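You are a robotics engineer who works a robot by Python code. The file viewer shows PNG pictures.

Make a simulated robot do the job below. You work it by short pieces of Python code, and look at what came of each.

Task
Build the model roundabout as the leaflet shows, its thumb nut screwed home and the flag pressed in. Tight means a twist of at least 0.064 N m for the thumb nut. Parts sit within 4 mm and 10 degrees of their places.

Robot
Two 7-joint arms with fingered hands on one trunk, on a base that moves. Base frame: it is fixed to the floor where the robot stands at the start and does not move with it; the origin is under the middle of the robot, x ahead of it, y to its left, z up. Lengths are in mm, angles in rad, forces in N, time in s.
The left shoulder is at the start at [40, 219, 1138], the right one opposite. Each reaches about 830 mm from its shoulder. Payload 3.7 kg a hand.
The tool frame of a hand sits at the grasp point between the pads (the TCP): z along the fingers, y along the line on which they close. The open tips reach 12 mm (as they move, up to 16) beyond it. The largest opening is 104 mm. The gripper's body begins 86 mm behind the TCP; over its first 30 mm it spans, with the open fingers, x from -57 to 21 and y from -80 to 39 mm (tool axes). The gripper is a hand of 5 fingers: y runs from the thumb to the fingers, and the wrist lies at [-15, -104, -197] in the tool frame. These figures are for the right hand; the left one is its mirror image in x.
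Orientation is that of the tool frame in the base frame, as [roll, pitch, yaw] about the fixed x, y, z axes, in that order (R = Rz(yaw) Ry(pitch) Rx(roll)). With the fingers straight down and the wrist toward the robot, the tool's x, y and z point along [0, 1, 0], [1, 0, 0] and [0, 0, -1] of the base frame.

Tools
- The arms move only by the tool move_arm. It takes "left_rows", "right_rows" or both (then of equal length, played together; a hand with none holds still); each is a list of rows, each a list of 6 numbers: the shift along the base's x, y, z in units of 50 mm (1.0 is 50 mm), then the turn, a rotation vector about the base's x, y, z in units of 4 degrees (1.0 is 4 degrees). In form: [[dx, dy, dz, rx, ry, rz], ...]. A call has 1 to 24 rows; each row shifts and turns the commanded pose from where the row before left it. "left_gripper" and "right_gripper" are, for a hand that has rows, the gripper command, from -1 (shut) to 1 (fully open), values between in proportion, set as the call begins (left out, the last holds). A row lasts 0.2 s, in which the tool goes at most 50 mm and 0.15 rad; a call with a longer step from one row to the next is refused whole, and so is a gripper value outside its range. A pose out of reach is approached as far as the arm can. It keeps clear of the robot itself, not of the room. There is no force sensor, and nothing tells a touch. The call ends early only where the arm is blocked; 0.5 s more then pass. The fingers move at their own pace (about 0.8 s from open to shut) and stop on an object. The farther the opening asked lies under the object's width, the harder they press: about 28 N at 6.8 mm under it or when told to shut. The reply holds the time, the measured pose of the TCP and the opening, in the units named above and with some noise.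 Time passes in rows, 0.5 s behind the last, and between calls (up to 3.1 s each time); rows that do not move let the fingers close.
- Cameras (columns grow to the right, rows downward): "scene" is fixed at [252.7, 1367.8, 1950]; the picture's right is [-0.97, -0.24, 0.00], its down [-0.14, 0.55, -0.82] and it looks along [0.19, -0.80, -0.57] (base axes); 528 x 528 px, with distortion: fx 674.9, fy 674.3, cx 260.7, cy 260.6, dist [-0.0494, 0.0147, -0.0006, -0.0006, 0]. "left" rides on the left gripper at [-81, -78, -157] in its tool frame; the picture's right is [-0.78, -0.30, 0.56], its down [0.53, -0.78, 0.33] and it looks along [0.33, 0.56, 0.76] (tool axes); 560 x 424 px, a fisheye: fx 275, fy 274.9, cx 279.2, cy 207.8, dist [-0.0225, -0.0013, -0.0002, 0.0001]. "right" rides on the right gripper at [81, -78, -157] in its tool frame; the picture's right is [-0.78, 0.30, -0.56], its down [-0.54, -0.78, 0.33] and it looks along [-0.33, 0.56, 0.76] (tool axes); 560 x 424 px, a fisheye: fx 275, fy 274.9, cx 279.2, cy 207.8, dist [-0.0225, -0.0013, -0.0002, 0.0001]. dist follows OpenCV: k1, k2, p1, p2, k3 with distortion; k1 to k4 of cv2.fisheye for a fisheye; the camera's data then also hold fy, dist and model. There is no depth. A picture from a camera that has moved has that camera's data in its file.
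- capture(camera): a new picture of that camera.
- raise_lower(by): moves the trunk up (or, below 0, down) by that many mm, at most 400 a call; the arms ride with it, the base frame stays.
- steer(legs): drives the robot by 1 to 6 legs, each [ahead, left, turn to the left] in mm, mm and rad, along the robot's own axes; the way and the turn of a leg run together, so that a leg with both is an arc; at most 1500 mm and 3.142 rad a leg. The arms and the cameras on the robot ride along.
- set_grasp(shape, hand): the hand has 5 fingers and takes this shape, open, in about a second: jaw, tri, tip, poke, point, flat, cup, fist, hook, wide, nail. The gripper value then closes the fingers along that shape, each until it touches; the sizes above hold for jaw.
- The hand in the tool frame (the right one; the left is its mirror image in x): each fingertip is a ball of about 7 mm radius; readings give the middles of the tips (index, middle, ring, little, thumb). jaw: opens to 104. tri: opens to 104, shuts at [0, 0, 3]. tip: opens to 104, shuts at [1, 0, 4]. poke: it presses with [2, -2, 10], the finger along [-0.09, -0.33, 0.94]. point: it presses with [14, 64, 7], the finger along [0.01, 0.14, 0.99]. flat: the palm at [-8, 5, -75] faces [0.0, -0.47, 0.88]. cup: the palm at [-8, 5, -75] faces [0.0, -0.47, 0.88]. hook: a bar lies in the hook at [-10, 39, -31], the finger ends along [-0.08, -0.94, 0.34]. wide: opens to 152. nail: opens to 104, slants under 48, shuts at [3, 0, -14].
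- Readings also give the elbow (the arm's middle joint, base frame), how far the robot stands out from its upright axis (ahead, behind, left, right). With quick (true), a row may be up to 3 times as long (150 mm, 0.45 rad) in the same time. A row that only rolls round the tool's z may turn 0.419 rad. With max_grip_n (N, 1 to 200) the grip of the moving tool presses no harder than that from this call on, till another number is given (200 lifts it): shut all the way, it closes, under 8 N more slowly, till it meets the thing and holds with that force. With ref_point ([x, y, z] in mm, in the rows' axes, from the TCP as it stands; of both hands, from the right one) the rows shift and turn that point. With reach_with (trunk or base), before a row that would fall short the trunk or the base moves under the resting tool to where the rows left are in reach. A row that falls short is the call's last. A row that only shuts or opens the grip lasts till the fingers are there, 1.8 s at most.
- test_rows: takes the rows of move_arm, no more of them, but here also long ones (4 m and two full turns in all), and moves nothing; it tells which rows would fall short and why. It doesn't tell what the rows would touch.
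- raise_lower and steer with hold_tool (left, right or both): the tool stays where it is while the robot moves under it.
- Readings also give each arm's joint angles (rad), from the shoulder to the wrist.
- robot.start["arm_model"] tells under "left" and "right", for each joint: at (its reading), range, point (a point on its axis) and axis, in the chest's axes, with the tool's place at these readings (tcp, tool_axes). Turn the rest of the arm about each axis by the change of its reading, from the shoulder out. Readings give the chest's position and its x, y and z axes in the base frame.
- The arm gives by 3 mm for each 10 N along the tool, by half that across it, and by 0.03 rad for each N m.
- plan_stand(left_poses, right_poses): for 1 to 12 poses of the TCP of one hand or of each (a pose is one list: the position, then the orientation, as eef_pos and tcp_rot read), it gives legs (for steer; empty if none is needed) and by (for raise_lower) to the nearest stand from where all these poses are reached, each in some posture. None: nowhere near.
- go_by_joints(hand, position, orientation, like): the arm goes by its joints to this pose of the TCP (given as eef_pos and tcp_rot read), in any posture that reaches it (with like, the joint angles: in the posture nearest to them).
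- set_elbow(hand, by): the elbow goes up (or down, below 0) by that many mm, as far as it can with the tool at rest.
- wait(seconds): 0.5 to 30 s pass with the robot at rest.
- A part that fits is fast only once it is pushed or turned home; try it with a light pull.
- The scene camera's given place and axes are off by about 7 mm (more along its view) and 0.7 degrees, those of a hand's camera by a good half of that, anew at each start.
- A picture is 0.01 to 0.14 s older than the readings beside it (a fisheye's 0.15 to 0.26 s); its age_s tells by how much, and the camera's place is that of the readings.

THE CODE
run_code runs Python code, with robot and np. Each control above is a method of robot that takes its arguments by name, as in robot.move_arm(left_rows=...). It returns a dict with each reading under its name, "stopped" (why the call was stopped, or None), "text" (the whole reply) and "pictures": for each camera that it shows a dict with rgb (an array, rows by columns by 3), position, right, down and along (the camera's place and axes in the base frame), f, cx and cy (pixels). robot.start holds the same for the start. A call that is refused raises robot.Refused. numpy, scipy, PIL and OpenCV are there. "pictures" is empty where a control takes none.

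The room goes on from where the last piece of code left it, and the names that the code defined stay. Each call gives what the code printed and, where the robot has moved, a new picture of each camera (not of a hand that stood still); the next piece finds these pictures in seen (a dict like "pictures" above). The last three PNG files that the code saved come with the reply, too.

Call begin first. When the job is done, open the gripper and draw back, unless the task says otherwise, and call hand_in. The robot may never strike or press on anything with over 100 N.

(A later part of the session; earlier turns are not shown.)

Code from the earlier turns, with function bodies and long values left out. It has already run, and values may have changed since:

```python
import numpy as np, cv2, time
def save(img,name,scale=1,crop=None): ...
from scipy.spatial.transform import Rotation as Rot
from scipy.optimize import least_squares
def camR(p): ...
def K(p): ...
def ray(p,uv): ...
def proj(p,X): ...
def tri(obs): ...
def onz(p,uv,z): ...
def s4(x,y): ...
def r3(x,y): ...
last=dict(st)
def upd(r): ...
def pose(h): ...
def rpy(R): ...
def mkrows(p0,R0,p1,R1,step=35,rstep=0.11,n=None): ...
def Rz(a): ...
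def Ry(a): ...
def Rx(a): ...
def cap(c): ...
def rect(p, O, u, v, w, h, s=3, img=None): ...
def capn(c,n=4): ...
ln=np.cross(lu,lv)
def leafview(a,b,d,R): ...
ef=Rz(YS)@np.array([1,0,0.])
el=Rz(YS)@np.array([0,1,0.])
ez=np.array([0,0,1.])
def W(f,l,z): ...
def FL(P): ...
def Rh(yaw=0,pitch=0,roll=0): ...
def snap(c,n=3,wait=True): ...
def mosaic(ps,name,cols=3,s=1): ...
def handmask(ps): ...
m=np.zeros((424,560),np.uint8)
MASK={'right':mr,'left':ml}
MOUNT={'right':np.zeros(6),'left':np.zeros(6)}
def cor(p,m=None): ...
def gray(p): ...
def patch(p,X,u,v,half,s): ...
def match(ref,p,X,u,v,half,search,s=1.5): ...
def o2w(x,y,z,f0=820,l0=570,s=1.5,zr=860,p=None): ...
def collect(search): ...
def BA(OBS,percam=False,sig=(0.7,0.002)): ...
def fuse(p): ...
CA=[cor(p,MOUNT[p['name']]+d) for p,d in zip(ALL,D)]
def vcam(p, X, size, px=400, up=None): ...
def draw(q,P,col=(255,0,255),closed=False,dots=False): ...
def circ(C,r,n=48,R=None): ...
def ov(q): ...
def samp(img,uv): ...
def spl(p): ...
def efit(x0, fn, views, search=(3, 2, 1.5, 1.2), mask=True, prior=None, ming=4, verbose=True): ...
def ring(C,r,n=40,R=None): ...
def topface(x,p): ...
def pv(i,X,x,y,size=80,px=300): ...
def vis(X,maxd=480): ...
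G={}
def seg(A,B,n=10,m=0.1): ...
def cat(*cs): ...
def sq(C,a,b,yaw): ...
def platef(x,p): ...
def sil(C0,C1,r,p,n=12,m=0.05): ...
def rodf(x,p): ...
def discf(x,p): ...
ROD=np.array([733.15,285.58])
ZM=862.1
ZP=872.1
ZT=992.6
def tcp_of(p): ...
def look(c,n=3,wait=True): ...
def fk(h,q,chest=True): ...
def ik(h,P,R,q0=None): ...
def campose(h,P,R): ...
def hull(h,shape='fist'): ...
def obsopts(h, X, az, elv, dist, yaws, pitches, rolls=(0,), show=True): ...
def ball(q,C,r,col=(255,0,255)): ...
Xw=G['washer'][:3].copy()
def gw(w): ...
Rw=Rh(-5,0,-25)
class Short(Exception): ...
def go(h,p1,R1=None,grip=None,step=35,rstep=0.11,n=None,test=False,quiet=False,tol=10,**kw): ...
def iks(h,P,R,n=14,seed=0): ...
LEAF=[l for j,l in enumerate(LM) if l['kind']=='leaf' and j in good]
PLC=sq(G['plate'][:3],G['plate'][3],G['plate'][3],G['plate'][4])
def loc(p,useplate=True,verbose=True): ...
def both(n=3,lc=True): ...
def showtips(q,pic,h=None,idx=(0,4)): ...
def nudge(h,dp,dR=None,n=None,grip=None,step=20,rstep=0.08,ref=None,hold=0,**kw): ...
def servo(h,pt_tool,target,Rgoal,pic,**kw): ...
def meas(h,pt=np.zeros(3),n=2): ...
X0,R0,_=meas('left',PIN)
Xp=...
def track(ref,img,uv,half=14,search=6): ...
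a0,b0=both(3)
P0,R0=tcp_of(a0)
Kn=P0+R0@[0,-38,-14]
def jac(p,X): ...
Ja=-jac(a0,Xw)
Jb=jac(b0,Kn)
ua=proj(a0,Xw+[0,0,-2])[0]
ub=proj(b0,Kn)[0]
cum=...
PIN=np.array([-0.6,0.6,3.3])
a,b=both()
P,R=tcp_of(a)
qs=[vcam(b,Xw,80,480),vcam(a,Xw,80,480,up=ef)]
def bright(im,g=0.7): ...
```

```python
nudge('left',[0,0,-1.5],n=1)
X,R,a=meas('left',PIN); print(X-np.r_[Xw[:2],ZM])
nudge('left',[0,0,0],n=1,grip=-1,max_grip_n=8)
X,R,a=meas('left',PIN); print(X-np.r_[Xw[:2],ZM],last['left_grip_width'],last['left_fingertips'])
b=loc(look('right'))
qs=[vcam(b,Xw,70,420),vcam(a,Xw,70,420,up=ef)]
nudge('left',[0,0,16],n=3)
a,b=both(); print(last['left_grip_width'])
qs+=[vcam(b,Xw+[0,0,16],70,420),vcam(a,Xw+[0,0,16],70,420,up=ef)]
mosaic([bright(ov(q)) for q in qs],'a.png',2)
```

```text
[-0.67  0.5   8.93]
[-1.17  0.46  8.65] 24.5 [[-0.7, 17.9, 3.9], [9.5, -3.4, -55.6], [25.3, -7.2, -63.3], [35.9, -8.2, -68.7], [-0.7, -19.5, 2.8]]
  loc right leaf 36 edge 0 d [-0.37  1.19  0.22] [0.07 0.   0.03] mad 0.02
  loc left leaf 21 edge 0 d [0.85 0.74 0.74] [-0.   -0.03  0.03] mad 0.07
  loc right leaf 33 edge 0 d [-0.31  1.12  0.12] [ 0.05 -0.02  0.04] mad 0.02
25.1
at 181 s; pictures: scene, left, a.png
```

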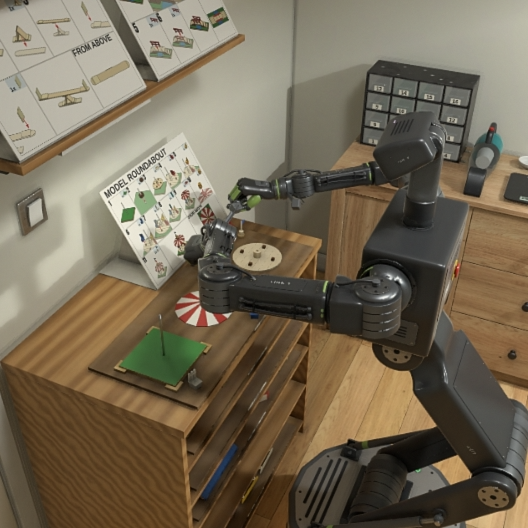

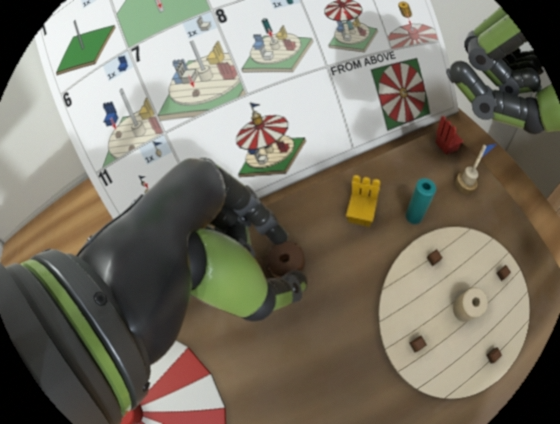

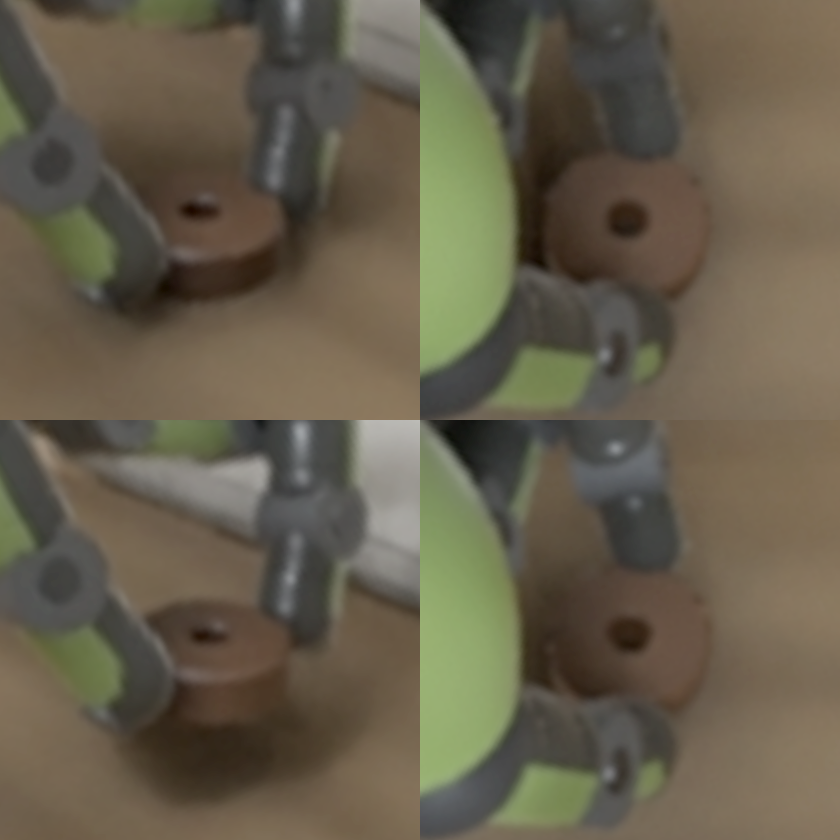

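```python
aw0=a
nudge('left',[0,0,60],n=4)
a=look('left'); uw=proj(aw0,Xw+[0,0,16])[0]; print('creep px',track(aw0,a,uw,8,4),last['left_grip_width'])
Rw2=Rh(-5,0,-25)
go('left',W(720,120,1040),Rw2,step=25)
go('left',np.r_[ROD,1040],Rw2,step=25)
a=look('left'); print('creep px',track(aw0,a,uw,8,4),last['left_grip_width'])
X=np.r_[ROD,995]
o=obsopts('right',X,-100,12,190,(30,40,50,60),(-25,-35,-45),(0,15))
```

```text
creep px [-0.05 -0.69] 25.1
left at [ 717.8  120.1 1038.5] err [-2.1  0.5 -1.5] rot err [ 0.1 -0.1 -0. ] w 23.6
left at [ 671.7  420.2 1041.3] err [5.9 0.  1.3] rot err [-0.1  0.4 -0.2] w 22.3
creep px [ 0.64 -0.99] 22.3
(40, -25, 15) tcp [767. 300. 910.] px [109.  50.] free 49 zmin 885.0 dxy 133.0 jm 0.59 elbow [ 506. -101. 1055.]
(40, -35, 15) tcp [782. 312. 937.] px [92. 87.] free 59 zmin 904.0 dxy 133.0 jm 0.58 elbow [ 513.  -98. 1091.]
(40, -45, 15) tcp [793. 321. 967.] px [ 74. 124.] free 61 zmin 927.0 dxy 133.0 jm 0.58 elbow [ 505.  -97. 1050.]
(50, -25, 15) tcp [754. 322. 910.] px [155.  58.] free 55 zmin 885.0 dxy 107.0 jm 0.46 elbow [ 518.  -61. 1148.]
(50, -35, 0) tcp [794. 302. 950.] px [103.  52.] free 46 zmin 930.0 dxy 143.0 jm 0.58 elbow [ 515.  -98. 1106.]
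(50, -35, 15) tcp [766. 337. 937.] px [136.  98.] free 94 zmin 904.0 dxy 106.0 jm 0.5 elbow [ 518.  -73. 1113.]
(50, -45, 0) tcp [802. 311. 978.] px [76. 90.] free 48 zmin 949.0 dxy 143.0 jm 0.6 elbow [ 509. -102. 1068.]
(50, -45, 15) tcp [776. 348. 967.] px [117. 138.] free 106 zmin 927.0 dxy 106.0 jm 0.52 elbow [ 512.  -78. 1072.]
(60, -25, 15) tcp [737. 341. 910.] px [200.  70.] free 67 zmin 885.0 dxy 77.0 jm 0.43 elbow [ 518.  -49. 1120.]
(60, -35, 0) tcp [780. 329. 950.] px [143.  72.] free 70 zmin 930.0 dxy 116.0 jm 0.49 elbow [ 518.  -71. 1136.]
(60, -35, 15) tcp [747. 358. 937.] px [180. 112.] free 107 zmin 904.0 dxy 77.0 jm 0.44 elbow [ 516.  -54. 1097.]
(60, -45, 0) tcp [786. 339. 978.] px [115. 112.] free 92 zmin 949.0 dxy 117.0 jm 0.53 elbow [ 515.  -82. 1089.]
(60, -45, 15) tcp [754. 371. 967.] px [160. 153.] free 114 zmin 927.0 dxy 77.0 jm 0.44 elbow [ 512.  -54. 1073.]
at 189 s; pictures: scene, left
```

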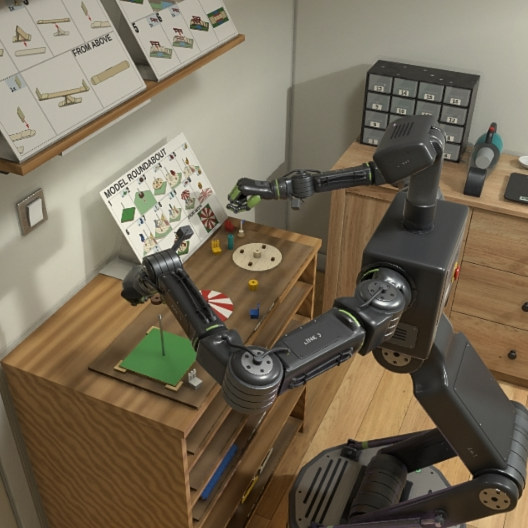

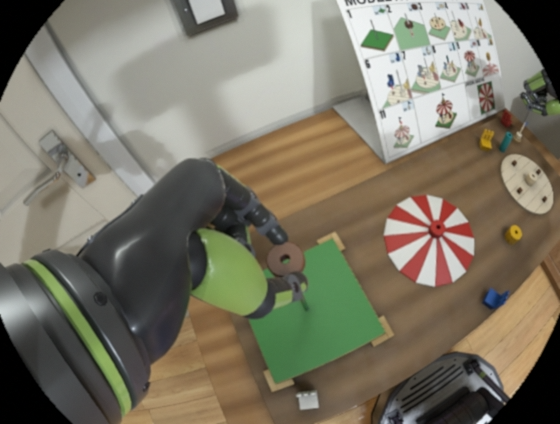

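```python
o=obsopts('right',X,-100,12,190,(52,),(-40,),(5,))
go('right',W(700,-70,1020),Rh(30,-32,0),step=45)
go('right',W(730,190,1010),Rh(45,-35,0),step=45)
go('right',o[0][3],o[0][4],step=40); print(last['right_joint angles'])
a,b=both()
P,R=tcp_of(a); C=P+R@PIN
print('creep px',track(aw0,a,uw,8,4),last['left_grip_width'])
qs=[vcam(b,C-[0,0,20],90,600),vcam(a,C,70,600,up=ef)]
for q in qs: draw(q,circ(C-[0,0,.6],14),(0,255,255),True); draw(q,circ(np.r_[ROD,ZT],3),(255,0,255),True)
mosaic([bright(ov(q)) for q in qs],'a.png',2)
```

```text
(52, -40, 5) tcp [787. 325. 958.] px [109.  91.] free 74 zmin 930.0 dxy 127.0 jm 0.55 elbow [ 516.  -88. 1104.]
right at [ 699.3  -68.9 1020.8] err [-0.4  1.2  0.8] rot err [ 0.1 -0.2  0. ] w 0.0
right at [ 726.1  192.7 1007.2] err [-3.4  3.4 -2.8] rot err [-0.4 -0.2 -0.1] w 0.0
right at [790.  325.6 958.9] err [2.8 0.4 0.6] rot err [-0.   0.1  0.3] w 0.0
[1.482, 0.15, -1.759, 1.127, 0.504, -0.009, 1.143]
  loc left leaf 32 edge 68 d [-0.09 -1.73  2.63] [0.21 0.25 0.06] mad 0.07
  loc right leaf 0 edge 63 d [-1.59 -2.38 -0.24] [ 0.02 -0.02 -0.03] mad 0.05
creep px [ 0.74 -0.99] 22.3
at 194 s; pictures: scene, right, a.png
```

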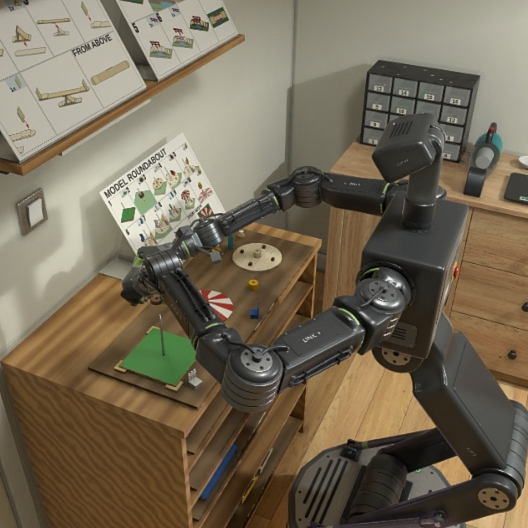

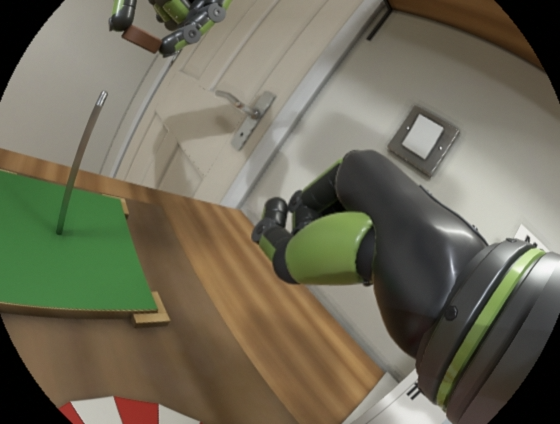

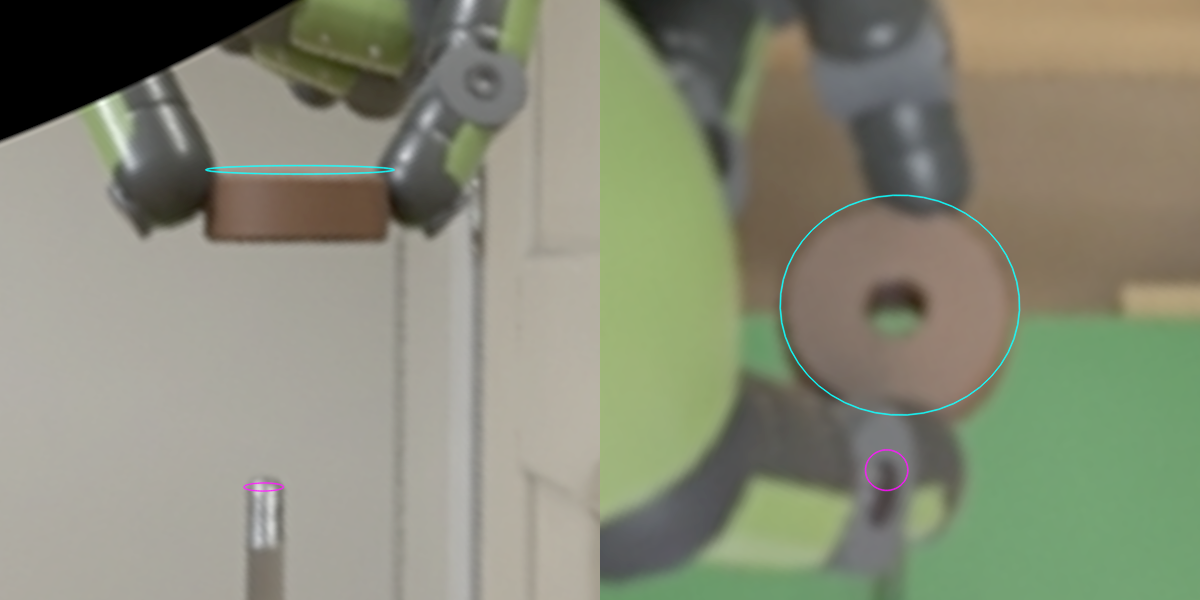

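```python
def tiltR(a,b): return Rot.from_rotvec(np.radians(a*ef+b*el)).as_matrix()
def cyl(C,R,r,z0,z1,p,n=48,top=True,bot=True,sides=True,ns=6):
    # visible edges of a cylinder about axis R[:,2], from z0 to z1 (rel. C)
    ax=R[:,2]; o=[]; v=p['position']-C; h=v@ax; rad=v-h*ax
    for z,on,seen in ((z1,top,h>z1+3),(z0,bot,h<z0-3)):
        if not on: continue
        P,T,E=ring(C+z*ax,r,n,R); front=(E@rad)>r+0.25*np.linalg.norm(rad); 
        back=(E@rad)<r-0.25*np.linalg.norm(rad)
        if seen and abs(h-z)>0.25*np.linalg.norm(rad): s=np.ones(n,bool)
        elif seen: s=back
        else: s=front
        o.append((P,T,s))
    if sides:
        P,T,s=sil(C+z0*ax,C+z1*ax,r,p,ns,0.2); o.append((P,T,s&(np.linalg.norm(rad)>0.5*abs(h))))
    return cat(*o)
def notnear(P,p,pts,r):
    # drop points that lie in the picture within r mm of the given 3D points
    d=P-p['position']; d/=np.linalg.norm(d,axis=1)[:,None]; s=np.ones(len(P),bool)
    for X in pts:
        v=X-p['position']; s&=np.linalg.norm(v-(d@v)[:,None]*d,axis=1)>r
    return s
def fingerpts(pic):
    h=pic['name']; P,R=tcp_of(pic); t=np.array(last[h+'_fingertips']); o=[]
    for i,dr in ((0,[0,.55,-.83]),(4,[0,-.55,-.83])):
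        for s in (0,8,16): o.append(P+R@(t[i]+s*np.array(dr)))
    o+= [P+R@np.array([0,t[4][1]-18,-z]) for z in (25,35,45)]
    return o
def nomask(p):
    q=dict(p); q['mask']=cv2.erode(m,np.ones((5,5),np.uint8)); return q
m=np.zeros((424,560),np.uint8); cv2.circle(m,(279,208),283,255,-1)
def fitrod(views,x0=None,zlo=875,zhi=988,occ=None,verbose=True,search=(3,2,1.2)):
    def f(x,p):
        P,T,s=sil(np.r_[x[:2],zlo],np.r_[x[:2],zhi],2.9,p,40,0.01)
        if occ is not None: s=s&notnear(P,p,occ[0],occ[1])
        return P,T,s
    return efit(ROD if x0 is None else x0,f,views,search=search,prior=(3,3),verbose=verbose)
def fitwasher(a,b,C0,own):
    fp=fingerpts(own)
    def f(x,p):
        R=tiltR(x[3],x[4]); P,T,s=cyl(x[:3],R,14,-8,0,p)
        s=s&notnear(P,p,fp,8.5)
        if p['name']==own['name']:
            P2,T2,E=ring(x[:3],x[5],24,R); P,T,s=cat((P,T,s),(P2,T2,(E@(p['position']-x[:3]))<30))
            s&=notnear(P,p,[x[:3]+tcp_of(own)[1]@[48 if own['name']=='left' else -48,0,22]],35)
        return P,T,s
    x=efit(np.r_[C0,0,0,3.2],f,[nomask(a),nomask(b)],search=(3,2,1.2),prior=(9,9,9,9,9,1))
    return x,f
xw,f=fitwasher(a,b,C-[0,0,1.5],a); print(xw)
xr=fitrod([nomask(a),b],occ=(fingerpts(a)+[xw[:3]],15)); print(xr-ROD)
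qs=[vcam(b,C-[0,0,20],90,600),vcam(a,C,70,600,up=ef)]
for q,p in zip(qs,(b,a)):
    P,T,s=f(xw,p); draw(q,P[s],(0,255,255),dots=True); draw(q,circ(np.r_[xr,ZT],3),(255,0,255),True)
mosaic([bright(ov(q)) for q in qs],'a.png',2)
```

```text
n [30, 32] mad 0.2
[ 737.86  283.72 1038.77    4.63    1.25    3.84]
  n [4, 78] mad 0.095
[-0.02 -0.52]
at 194 s; pictures: a.png
```

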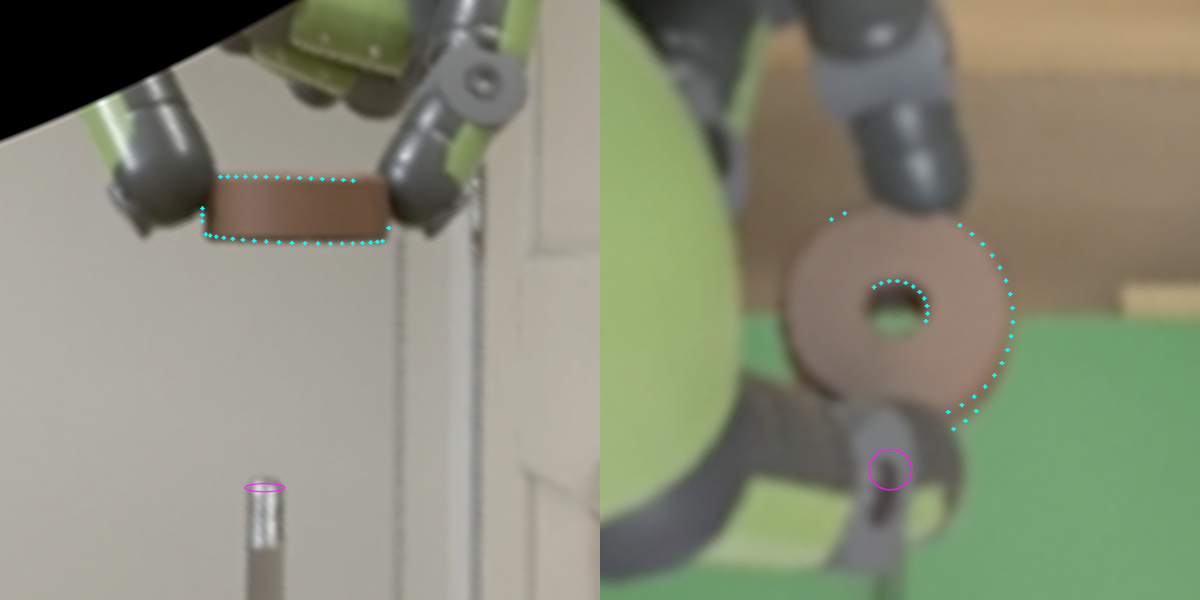

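```python
def fitwasher(a,b,C0,own):
    fp=fingerpts(own)
    def f(x,p):
        R=tiltR(x[3],x[4]); P,T,s=cyl(x[:3],R,x[6],-8,0,p)
        s=s&notnear(P,p,fp,8.0)
        if p['name']==own['name']:
            P2,T2,E=ring(x[:3],x[5],24,R); P,T,s=cat((P,T,s),(P2,T2,(E@(p['position']-x[:3]))<30))
        return P,T,s
    x=efit(np.r_[C0,0,0,3.4,13.8],f,[nomask(a),nomask(b)],search=(2,1.5,1.2),prior=(9,9,9,5,5,.5,.3))
    return x,f
xw,f=fitwasher(a,b,xw[:3],a); print(xw)
P,R=tcp_of(a); WT=R.T@(xw[:3]-P); print('washer top in tool',WT)
nudge('left',np.r_[ROD-xw[:2],994+8+5-xw[2]],step=12)
def wcheck():
    global a,b,xw,xr
    a,b=both(); P,R=tcp_of(a)
    xw,f=fitwasher(a,b,P+R@WT,a); xr=fitrod([nomask(a),b],zhi=min(988,xw[2]-10),occ=(fingerpts(a)+[xw[:3]],12))
    print('washer',xw,'rod',xr-ROD,'offset f,l',FL(np.r_[xw[:2]-xr,xw[2]]),'in tool',R.T@(xw[:3]-P),last['left_grip_width'])
    qs=[vcam(b,xw[:3]-[0,0,8],50,600),vcam(a,xw[:3]-[0,0,20],100,600,up=ef)]
    for q,p in zip(qs,(b,a)):
        P,T,s=f(xw,p); draw(q,P[s],(0,255,255),dots=True); draw(q,[np.r_[xr,ZP],np.r_[xr,1010]],(255,0,255))
    mosaic([bright(ov(q)) for q in qs],'a.png',2)
wcheck()
```

```text
n [62, 30] mad 0.206
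[ 738.07  283.63 1038.27   -0.48    3.73    3.79   13.84]
washer top in tool [1.   0.47 5.6 ]
  loc left leaf 21 edge 65 d [ 0.97 -2.25  3.35] [0.28 0.33 0.04] mad 0.06
  loc right leaf 0 edge 63 d [-1.26 -2.22 -0.18] [ 0.01  0.02 -0.  ] mad 0.04
  n [54, 38] mad 0.183
  n [0, 80] mad 0.095
washer [ 732.43  283.54 1009.59    3.83    0.04    3.58   13.51] rod [0.72 1.21] offset f,l [  -0.79   -3.46 1009.59] in tool [0.42 0.67 6.  ] 22.3
at 196 s; pictures: scene, left, a.png
```

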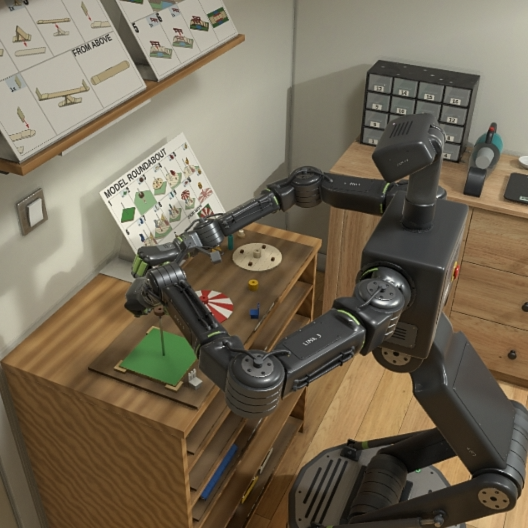

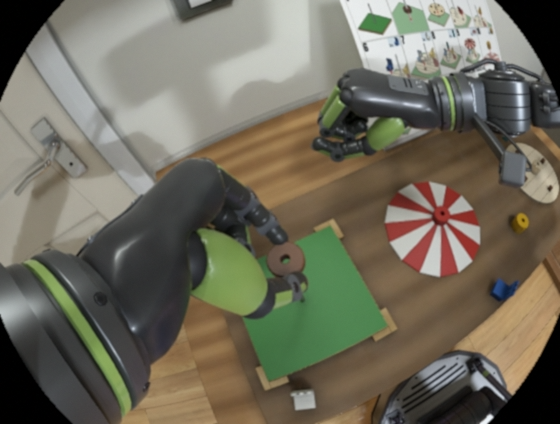

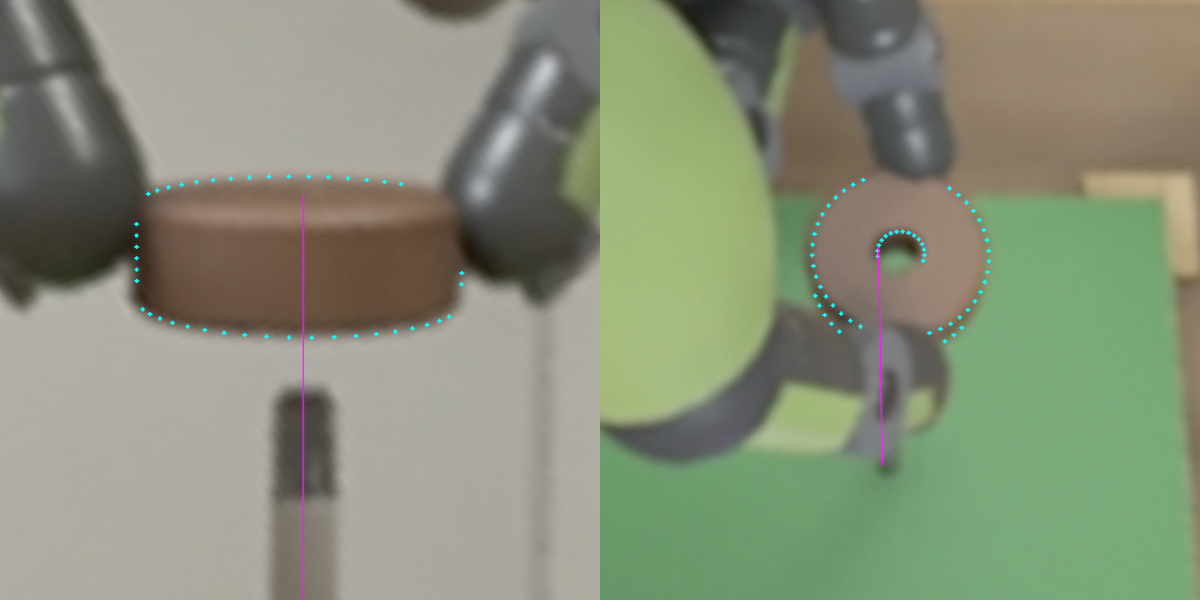

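```python
for i in (4,5,10,11,17,18,19,20):
    c=loc(CA[i]); print(i,'vs BA',(c['position']-CA[i]['position']).round(2))
for p in (a,b):
    c=cor(p)
    x=efit(G['plate'],platef,[c],search=(3,2,1.2),prior=(5,5,.01,.01,1)); print(p['name'],'plate by raw pose',x-G['plate'])
c=loc(a,useplate=False)
x=efit(G['plate'],platef,[c],search=(3,2,1.2),prior=(5,5,.01,.01,1)); print('plate by leaf pose',x-G['plate'])
qs=[]
for p in (cor(a),cor(b)):
    for k in range(4):
        q=vcam(p,PLC[k],50,300); draw(q,PLC,(255,0,255),True); qs.append(ov(q))
mosaic(qs,'a.png',4)
```

```text
loc right leaf 15 edge 94 d [ 0.33 -4.05  0.08] [0.43 0.05 0.34] mad 0.1
4 vs BA [-0.12 -4.07  0.59]
  loc right leaf 1 edge 89 d [-2.6  -2.51  0.57] [ 0.11 -0.12  0.09] mad 0.05
5 vs BA [-1.73 -3.15  1.15]
  loc left leaf 17 edge 89 d [ 0.02 -2.36  2.25] [0.26 0.21 0.19] mad 0.05
10 vs BA [ 0.36 -2.71  2.48]
  loc left leaf 34 edge 84 d [-0.04 -2.53  0.38] [0.16 0.16 0.24] mad 0.09
11 vs BA [ 0.16 -2.55  0.74]
  loc left leaf 0 edge 96 d [-0.3   0.38  3.34] [ 0.01 -0.01  0.  ] mad 0.06
17 vs BA [-0.36  0.38  3.  ]
  loc left leaf 17 edge 94 d [ 0.21 -0.91  3.47] [0.3  0.12 0.  ] mad 0.05
18 vs BA [ 0.48 -0.39  4.05]
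  loc left leaf 0 edge 91 d [-2.03 -0.52  2.48] [-0.   -0.03  0.03] mad 0.07
19 vs BA [-2.4  -0.66  2.95]
  loc left leaf 39 edge 95 d [-2.08 -1.2   2.7 ] [0.16 0.13 0.23] mad 0.07
20 vs BA [-2.29 -1.    2.98]
  n [66] mad 0.15
left plate by raw pose [-0.22  0.75 -0.   -0.    0.12]
  n [65] mad 0.109
right plate by raw pose [ 1.37  1.12  0.    0.01 -0.04]
  loc left leaf 20 edge 0 d [-0.15 -0.53  0.08] [ 0.02 -0.   -0.01] mad 0.05
  n [66] mad 0.165
plate by leaf pose [-0.33  0.32 -0.   -0.    0.1 ]
at 196 s; pictures: a.png
```

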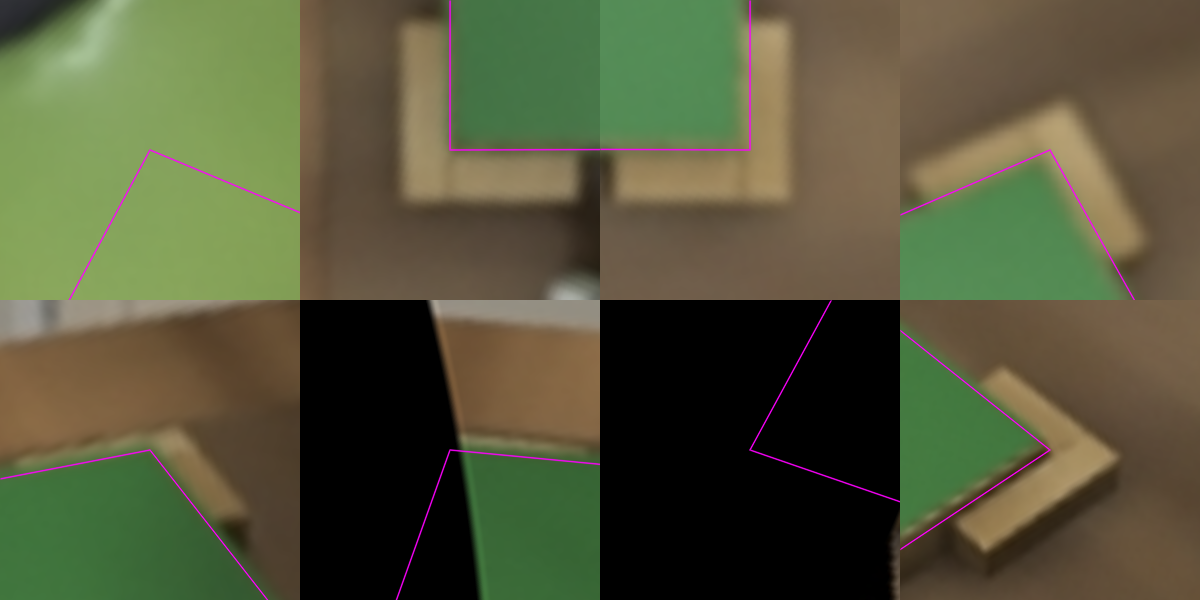

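```python
def plateobs(c,sr,PLC_=None):
    C=PLC if PLC_ is None else PLC_
    h=c['name']; P,T,_=cat(*[seg(C[i],C[(i+1)%4],24,0.03) for i in range(4)])
    uv=proj(c,P); t=proj(c,P+.05*T)-uv; t/=np.linalg.norm(t,axis=1)[:,None]; n=np.c_[-t[:,1],t[:,0]]
    ins=proj(c,P+3*np.cross(ez,T))-uv; n*=np.sign((ins*n).sum(1))[:,None]
    sel=(uv[:,0]>5)&(uv[:,0]<554)&(uv[:,1]>5)&(uv[:,1]<418); sel&=MASK[h][np.clip(uv[:,1].astype(int),0,423),np.clip(uv[:,0].astype(int),0,559)]>0
    s=np.arange(-sr-.3,sr+.31,.1); pr=samp(spl(c),uv[:,None]+s[None,:,None]*n[:,None])
    lin=(np.clip(pr,1,255)/255)**2.2; gr=(lin[...,1]-lin[...,0])*400; g=(gr[:,6:]-gr[:,:-6])/.6; k=g.argmax(1); sel&=(k>0)&(k<g.shape[1]-1)&(g.max(1)>10)&(gr[:,-1]>15)
    return P,sel,uv+s[3:-3][k][:,None]*n,n
vs=[CA[i] for i in (4,5,10,11,16,17,18,19,20)]; dat=[plateobs(c,2.5) for c in vs]
def fp_(x):
    C=sq(x[:3],x[3],x[3],x[4]); P=cat(*[seg(C[i],C[(i+1)%4],24,0.03) for i in range(4)])[0]
    return np.concatenate([(((proj(c,P)-tg)*n).sum(1)+x[5])[sel] for c,(_,sel,tg,n) in zip(vs,dat)])
so=least_squares(fp_,np.r_[G['plate'],0],loss='soft_l1',f_scale=.2); print(so.x,so.x[:5]-G['plate'],np.median(abs(so.fun)))
PL2=so.x; PLC=sq(PL2[:3],PL2[3],PL2[3],PL2[4]); EB=PL2[5]
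def loc(p,useplate=True,verbose=True):
    h=p['name']; raw=p.get('raw',p); d=np.r_[np.zeros(6),EB]
    for it,search in enumerate((5,2.5)):
        c=cor(raw,MOUNT[h]+d[:6]); Xs=[];U=[]
        for lm in LEAF:
            dd=c['position']-lm['X']; ci=abs(dd@ln)/np.linalg.norm(dd)
            if np.linalg.norm(dd)/ci>1000: continue
            m_=match(CA[6],c,lm['X'],lm['u'],lm['v'],lm['half'],search)
            if m_ and m_[1]>0.85: Xs.append(lm['X']); U.append(m_[0])
        Pe=np.zeros((0,3))
        if useplate and np.linalg.norm(c['position']-G['plate'][:3])<450:
            P,sel,tg,n=plateobs(c,3.5 if it==0 else 2); Pe=P[sel]; tg=tg[sel]; ne=n[sel]
        def f(d):
            c=cor(raw,MOUNT[h]+d[:6]); o=[(d-np.r_[np.zeros(6),EB])/np.r_[np.repeat((0.7,0.001),3),0.15]*0.3]
            if Xs: o.append((proj(c,Xs)-U).ravel()*0.7)
            if len(Pe): o.append((((proj(c,Pe)-tg)*ne).sum(1)+d[6])*0.5)
            return np.concatenate(o)
        so=least_squares(f,d,loss='soft_l1',f_scale=0.5,x_scale=np.r_[np.repeat((1,.002),3),1]); d=so.x
    if verbose: print('  loc',h,'leaf',len(Xs),'edge',len(Pe),'d',(camR(raw)@d[:3]).round(2),np.degrees(camR(raw)@d[3:6]).round(2),d[6].round(2),'mad',np.median(abs(so.fun[7:])).round(2) if len(so.fun)>7 else None)
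    return cor(raw,MOUNT[h]+d[:6])
for i in (4,5,10,17,19,20):
    c=loc(CA[i]); print(i,'vs BA',(c['position']-CA[i]['position']).round(2))
a=loc(a); b=loc(b)
def wfit():
    global xw,xr
    P,R=tcp_of(a)
    xw,f=fitwasher(a,b,P+R@WT,a); xr=fitrod([nomask(a),b],zhi=min(988,xw[2]-10),occ=(fingerpts(a)+[xw[:3]],12))
    print('washer',xw,'rod',FL(np.r_[xr-ROD,0]),'offset from ROD f,l',FL(np.r_[xw[:2]-ROD,xw[2]]),'in tool',R.T@(xw[:3]-P),last['left_grip_width'])
    qs=[vcam(b,xw[:3]-[0,0,8],50,600),vcam(a,xw[:3]-[0,0,20],100,600,up=ef)]
    for q,p in zip(qs,(b,a)):
        P,T,s=f(xw,p); draw(q,P[s],(0,255,255),dots=True); draw(q,[np.r_[ROD,ZP],np.r_[ROD,1010]],(255,0,255))
    mosaic([bright(ov(q)) for q in qs],'a.png',2)
wfit()
```

```text
[733.09 285.54 872.8   73.48 -10.92  -0.36] [ 0.11  0.03  0.72 -1.38  0.01] 0.16446421105957876
  loc right leaf 15 edge 94 d [ 0.39  0.27 -0.72] [0.02 0.01 0.04] -0.33 mad 0.06
4 vs BA [-0.06  0.25 -0.21]
  loc right leaf 1 edge 89 d [-0.07  0.11 -0.09] [0.02 0.02 0.01] -0.29 mad 0.06
5 vs BA [ 0.8  -0.53  0.49]
  loc left leaf 17 edge 89 d [-0.31  0.11  0.05] [-0.    0.01  0.02] -0.38 mad 0.05
10 vs BA [ 0.03 -0.24  0.28]
  loc left leaf 0 edge 96 d [ 0.05  0.32 -0.01] [ 0.01 -0.   -0.  ] -0.37 mad 0.08
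17 vs BA [-0.01  0.31 -0.35]
  loc left leaf 0 edge 86 d [-0.1   0.11 -0.24] [-0.    0.01  0.01] -0.41 mad 0.06
19 vs BA [-0.47 -0.03  0.23]
  loc left leaf 39 edge 95 d [ 0.28 -0.19 -0.07] [-0.01 -0.    0.01] -0.4 mad 0.05
20 vs BA [0.08 0.02 0.21]
  loc left leaf 20 edge 65 d [ 0.02 -0.67 -0.18] [-0.   -0.   -0.01] -0.41 mad 0.06
  loc right leaf 0 edge 63 d [-0.53  0.17 -1.03] [-0.02  0.02 -0.01] -0.46 mad 0.08
  n [55, 37] mad 0.234
  n [0, 80] mad 0.094
washer [ 732.48  284.83 1006.95   -6.11    1.38    3.72   13.69] rod [0.62 2.97 0.  ] offset from ROD f,l [  -0.51   -0.87 1006.95] in tool [0.84 0.42 5.42] 22.3
at 196 s; pictures: a.png
```

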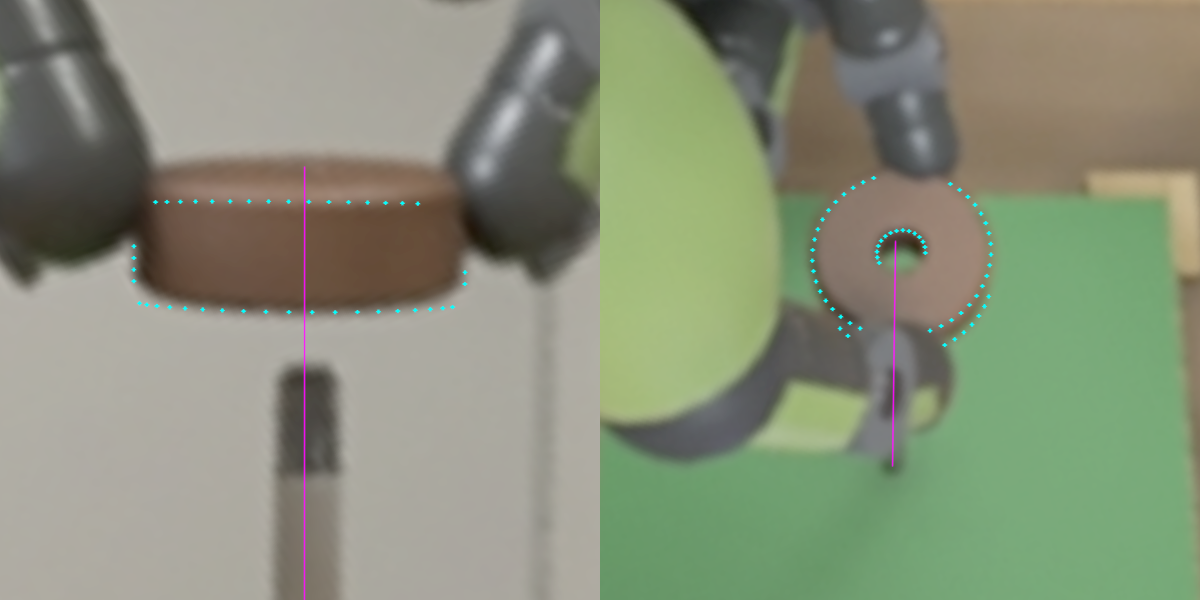

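```python
def sideview(C,size=50,size2=100,own='left',lines=True,name='a.png'):
    ow,ot=(a,b) if own=='left' else (b,a)
    qs=[vcam(ot,C,size,600),vcam(ow,C-[0,0,10],size2,600,up=ef)]
    if lines:
        for q in qs: draw(q,[np.r_[ROD,ZP],np.r_[ROD,1015]],(255,0,255))
    mosaic([bright(ov(q)) for q in qs],name,2)
nudge('left',W(0.65,0.9,-4.5),n=2)
a,b=both(); P,R=tcp_of(a); Cw=P+R@WT; print(FL(Cw-np.r_[ROD,0]))
sideview(np.r_[ROD,Cw[2]-8],50,80)
```

```text
loc left leaf 19 edge 65 d [-0.04 -0.41 -0.35] [ 0.    0.01 -0.02] -0.42 mad 0.06
  loc right leaf 0 edge 63 d [-0.55  0.2  -1.06] [-0.02  0.02 -0.  ] -0.46 mad 0.08
[  -0.55   -0.46 1001.03]
at 198 s; pictures: scene, left, a.png
```

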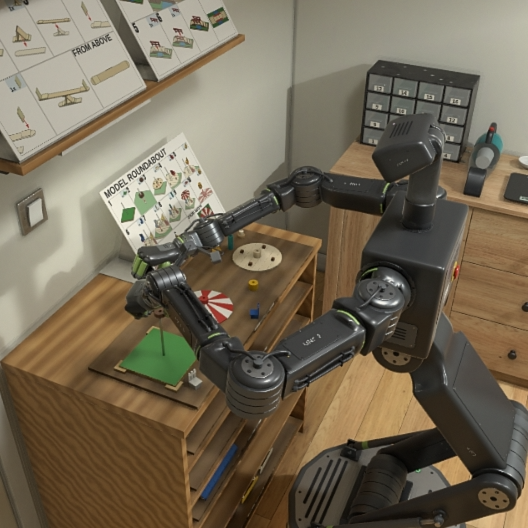

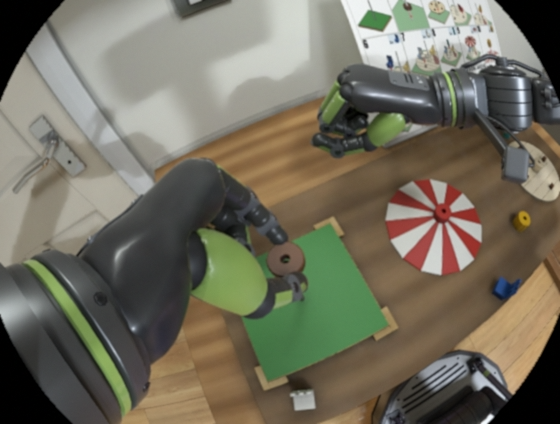

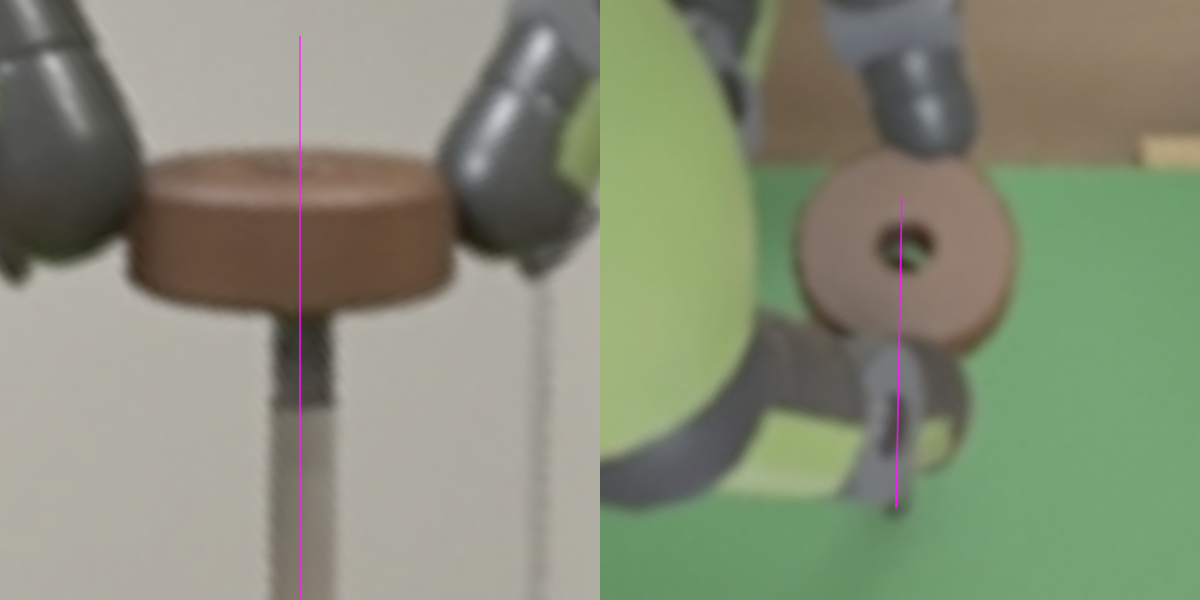

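```python
WT=WT+R.T@W(-0.2,-0.15,1.0)   # from the side view: washer top centre relative to the rod
def wpos():
    global a
    a=loc(look('left',2),verbose=False); P,R=tcp_of(a); Cw=P+R@WT; print('  washer',FL(Cw-np.r_[ROD,0]),'creep',track(aw0,a,uw,8,4)); return Cw
for i in range(4):
    Cw=wpos(); e=np.r_[ROD-Cw[:2],0]
    if np.linalg.norm(e)<0.5: break
    nudge('left',e,n=1)
nudge('left',[0,0,-4],n=2)
Cw=wpos(); b=loc(look('right'))
sideview(np.r_[ROD,Cw[2]-8],50,80)
```

```text
washer [  -0.76   -0.49 1002.22] creep [0.93 0.27]
  washer [  -0.39    0.19 1001.94] creep [1.07 0.24]
  washer [ -0.21   0.59 997.84] creep [-3.02 -1.62]
  loc right leaf 0 edge 63 d [-0.34  0.18 -1.07] [-0.03  0.02 -0.01] -0.48 mad 0.08
at 201 s; pictures: scene, left, a.png
```

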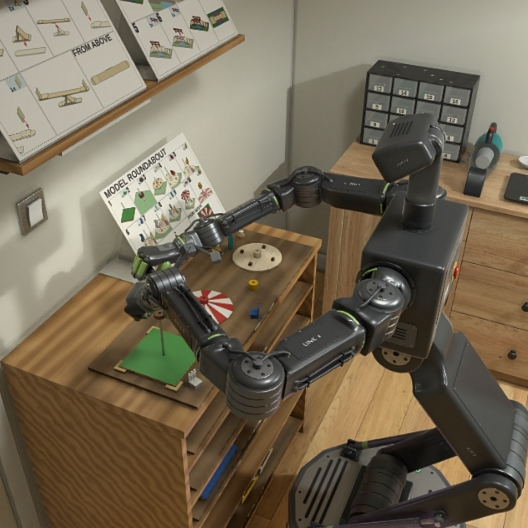

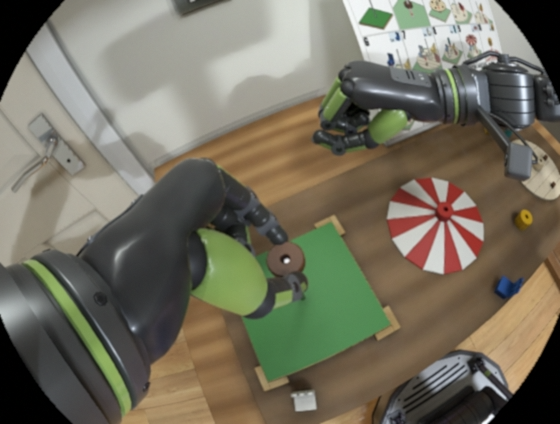

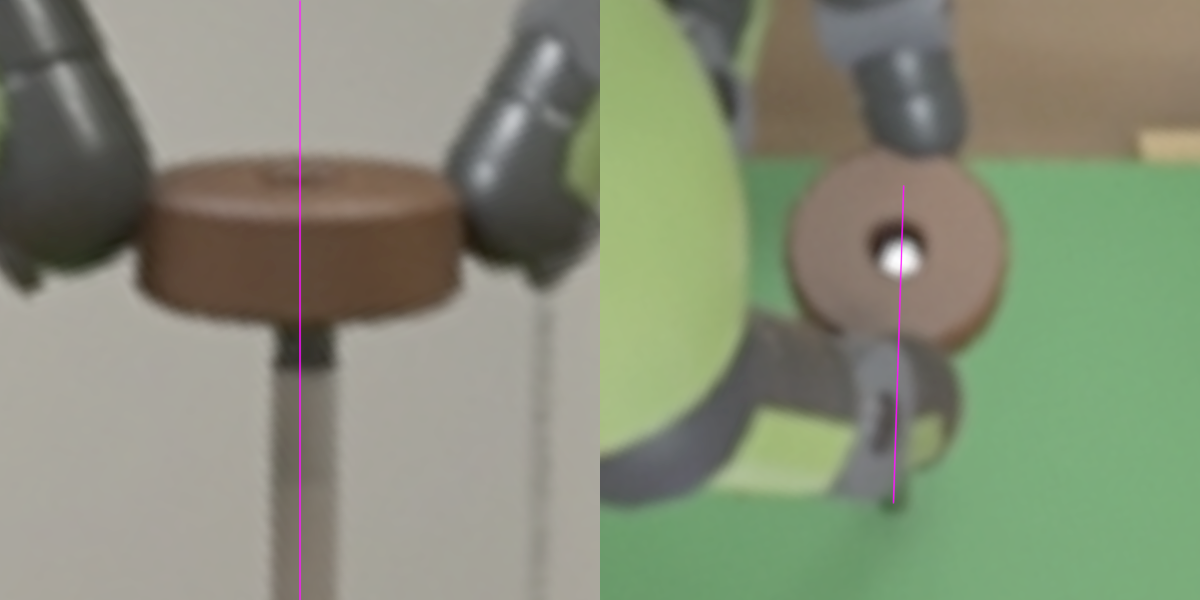

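```python
def wpos():
    global a
    a=loc(look('left',2),verbose=False); P,R=tcp_of(a); Cw=P+R@WT; print('  washer',FL(Cw-np.r_[ROD,0]),last['left_grip_width']); return Cw
for zt in (988,975,955,935,915,893):
    e=np.r_[ROD-Cw[:2],zt-Cw[2]]; e[:2]=np.clip(e[:2]*0.8,-1.2,1.2)
    nudge('left',e,step=4); Cw=wpos()
    if np.linalg.norm(Cw[:2]-ROD)>2.5 or abs(Cw[2]-zt)>4: print('off'); break
b=loc(look('right'))
sideview(np.r_[ROD,Cw[2]+20],160,80,lines=False)
```

```text
washer [ -0.38  -0.08 986.95] 22.4
  washer [  0.     0.14 975.54] 22.4
  washer [ -0.2   -0.5  955.05] 22.5
  washer [  0.62  -0.43 935.32] 24.6
  washer [ -0.55  -0.23 914.92] 23.2
  washer [  0.69   0.64 893.19] 22.5
  loc right leaf 0 edge 50 d [-0.34 -0.29 -1.03] [-0.02  0.01 -0.01] -0.41 mad 0.09
at 212 s; pictures: scene, left, a.png
```

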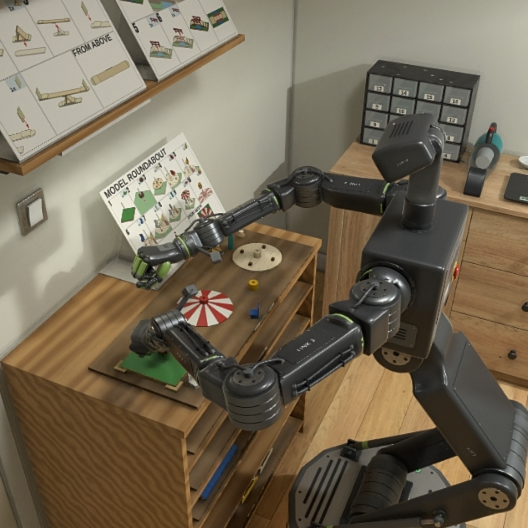

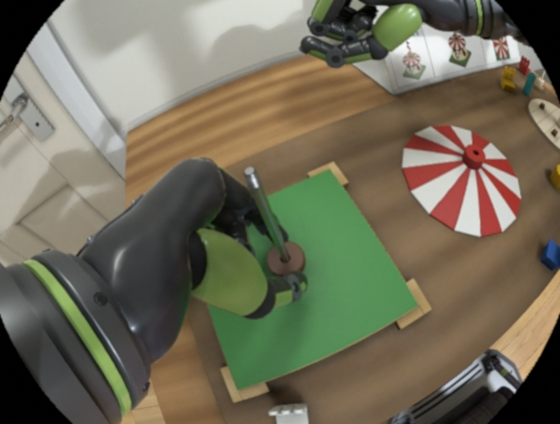

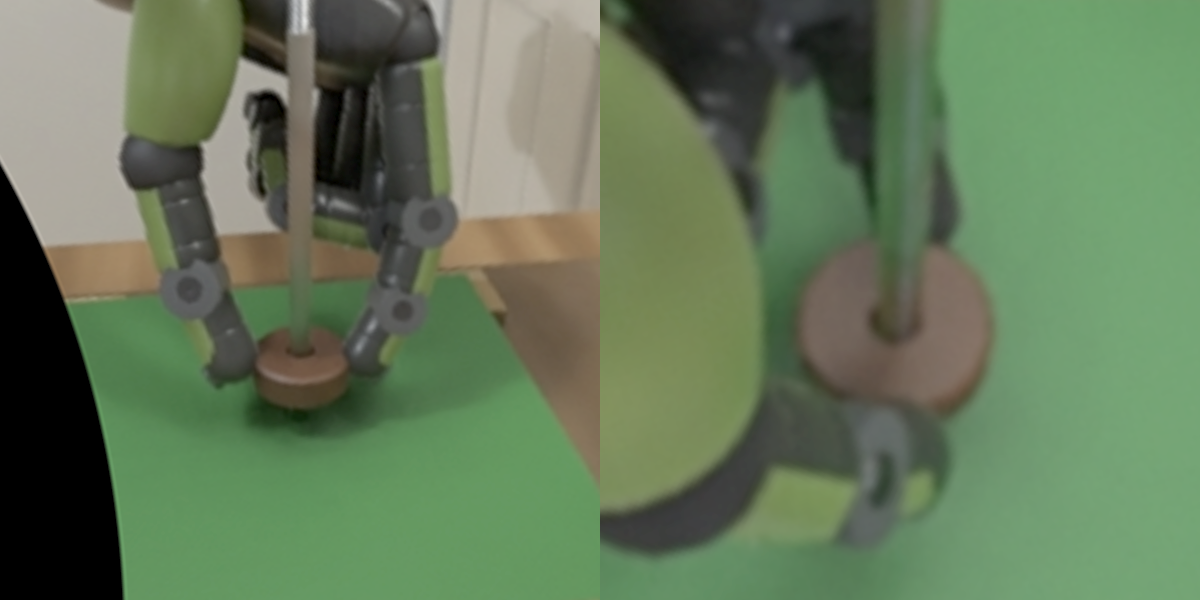

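```python
nudge('left',np.r_[(ROD-Cw[:2])*.7,881.6-Cw[2]],step=4); Cw=wpos()
nudge('left',[0,0,0],n=2,grip=gw(42))
nudge('left',W(0,5,16),n=2)
nudge('left',W(0,60,30),n=3)
nudge('left',W(0,30,110),n=4)
a,b=both()
G['washer2']=efit(np.r_[ROD,880.8,13.8,3.5],topface,[a,b],search=(2,1.5,1.2)); print(G['washer2'])
qs=[vcam(b,np.r_[ROD,880],70,500),vcam(a,np.r_[ROD,880],70,500)]
for q in qs: draw(q,circ(np.r_[ROD,880.8],14),(0,255,255),True)
mosaic([bright(ov(q)) for q in qs],'a.png',2)
```

```text
washer [ -0.65   0.36 882.15] 22.5
  loc left leaf 11 edge 89 d [ 0.28 -0.47  0.02] [ 0.01 -0.02 -0.06] -0.3 mad 0.06
  loc right leaf 0 edge 64 d [-0.21 -0.21 -1.02] [-0.03  0.02 -0.02] -0.43 mad 0.07
  n [52, 52] mad 0.187
[732.86 285.51 882.3   13.71   3.68]
at 219 s; pictures: scene, left, a.png
```

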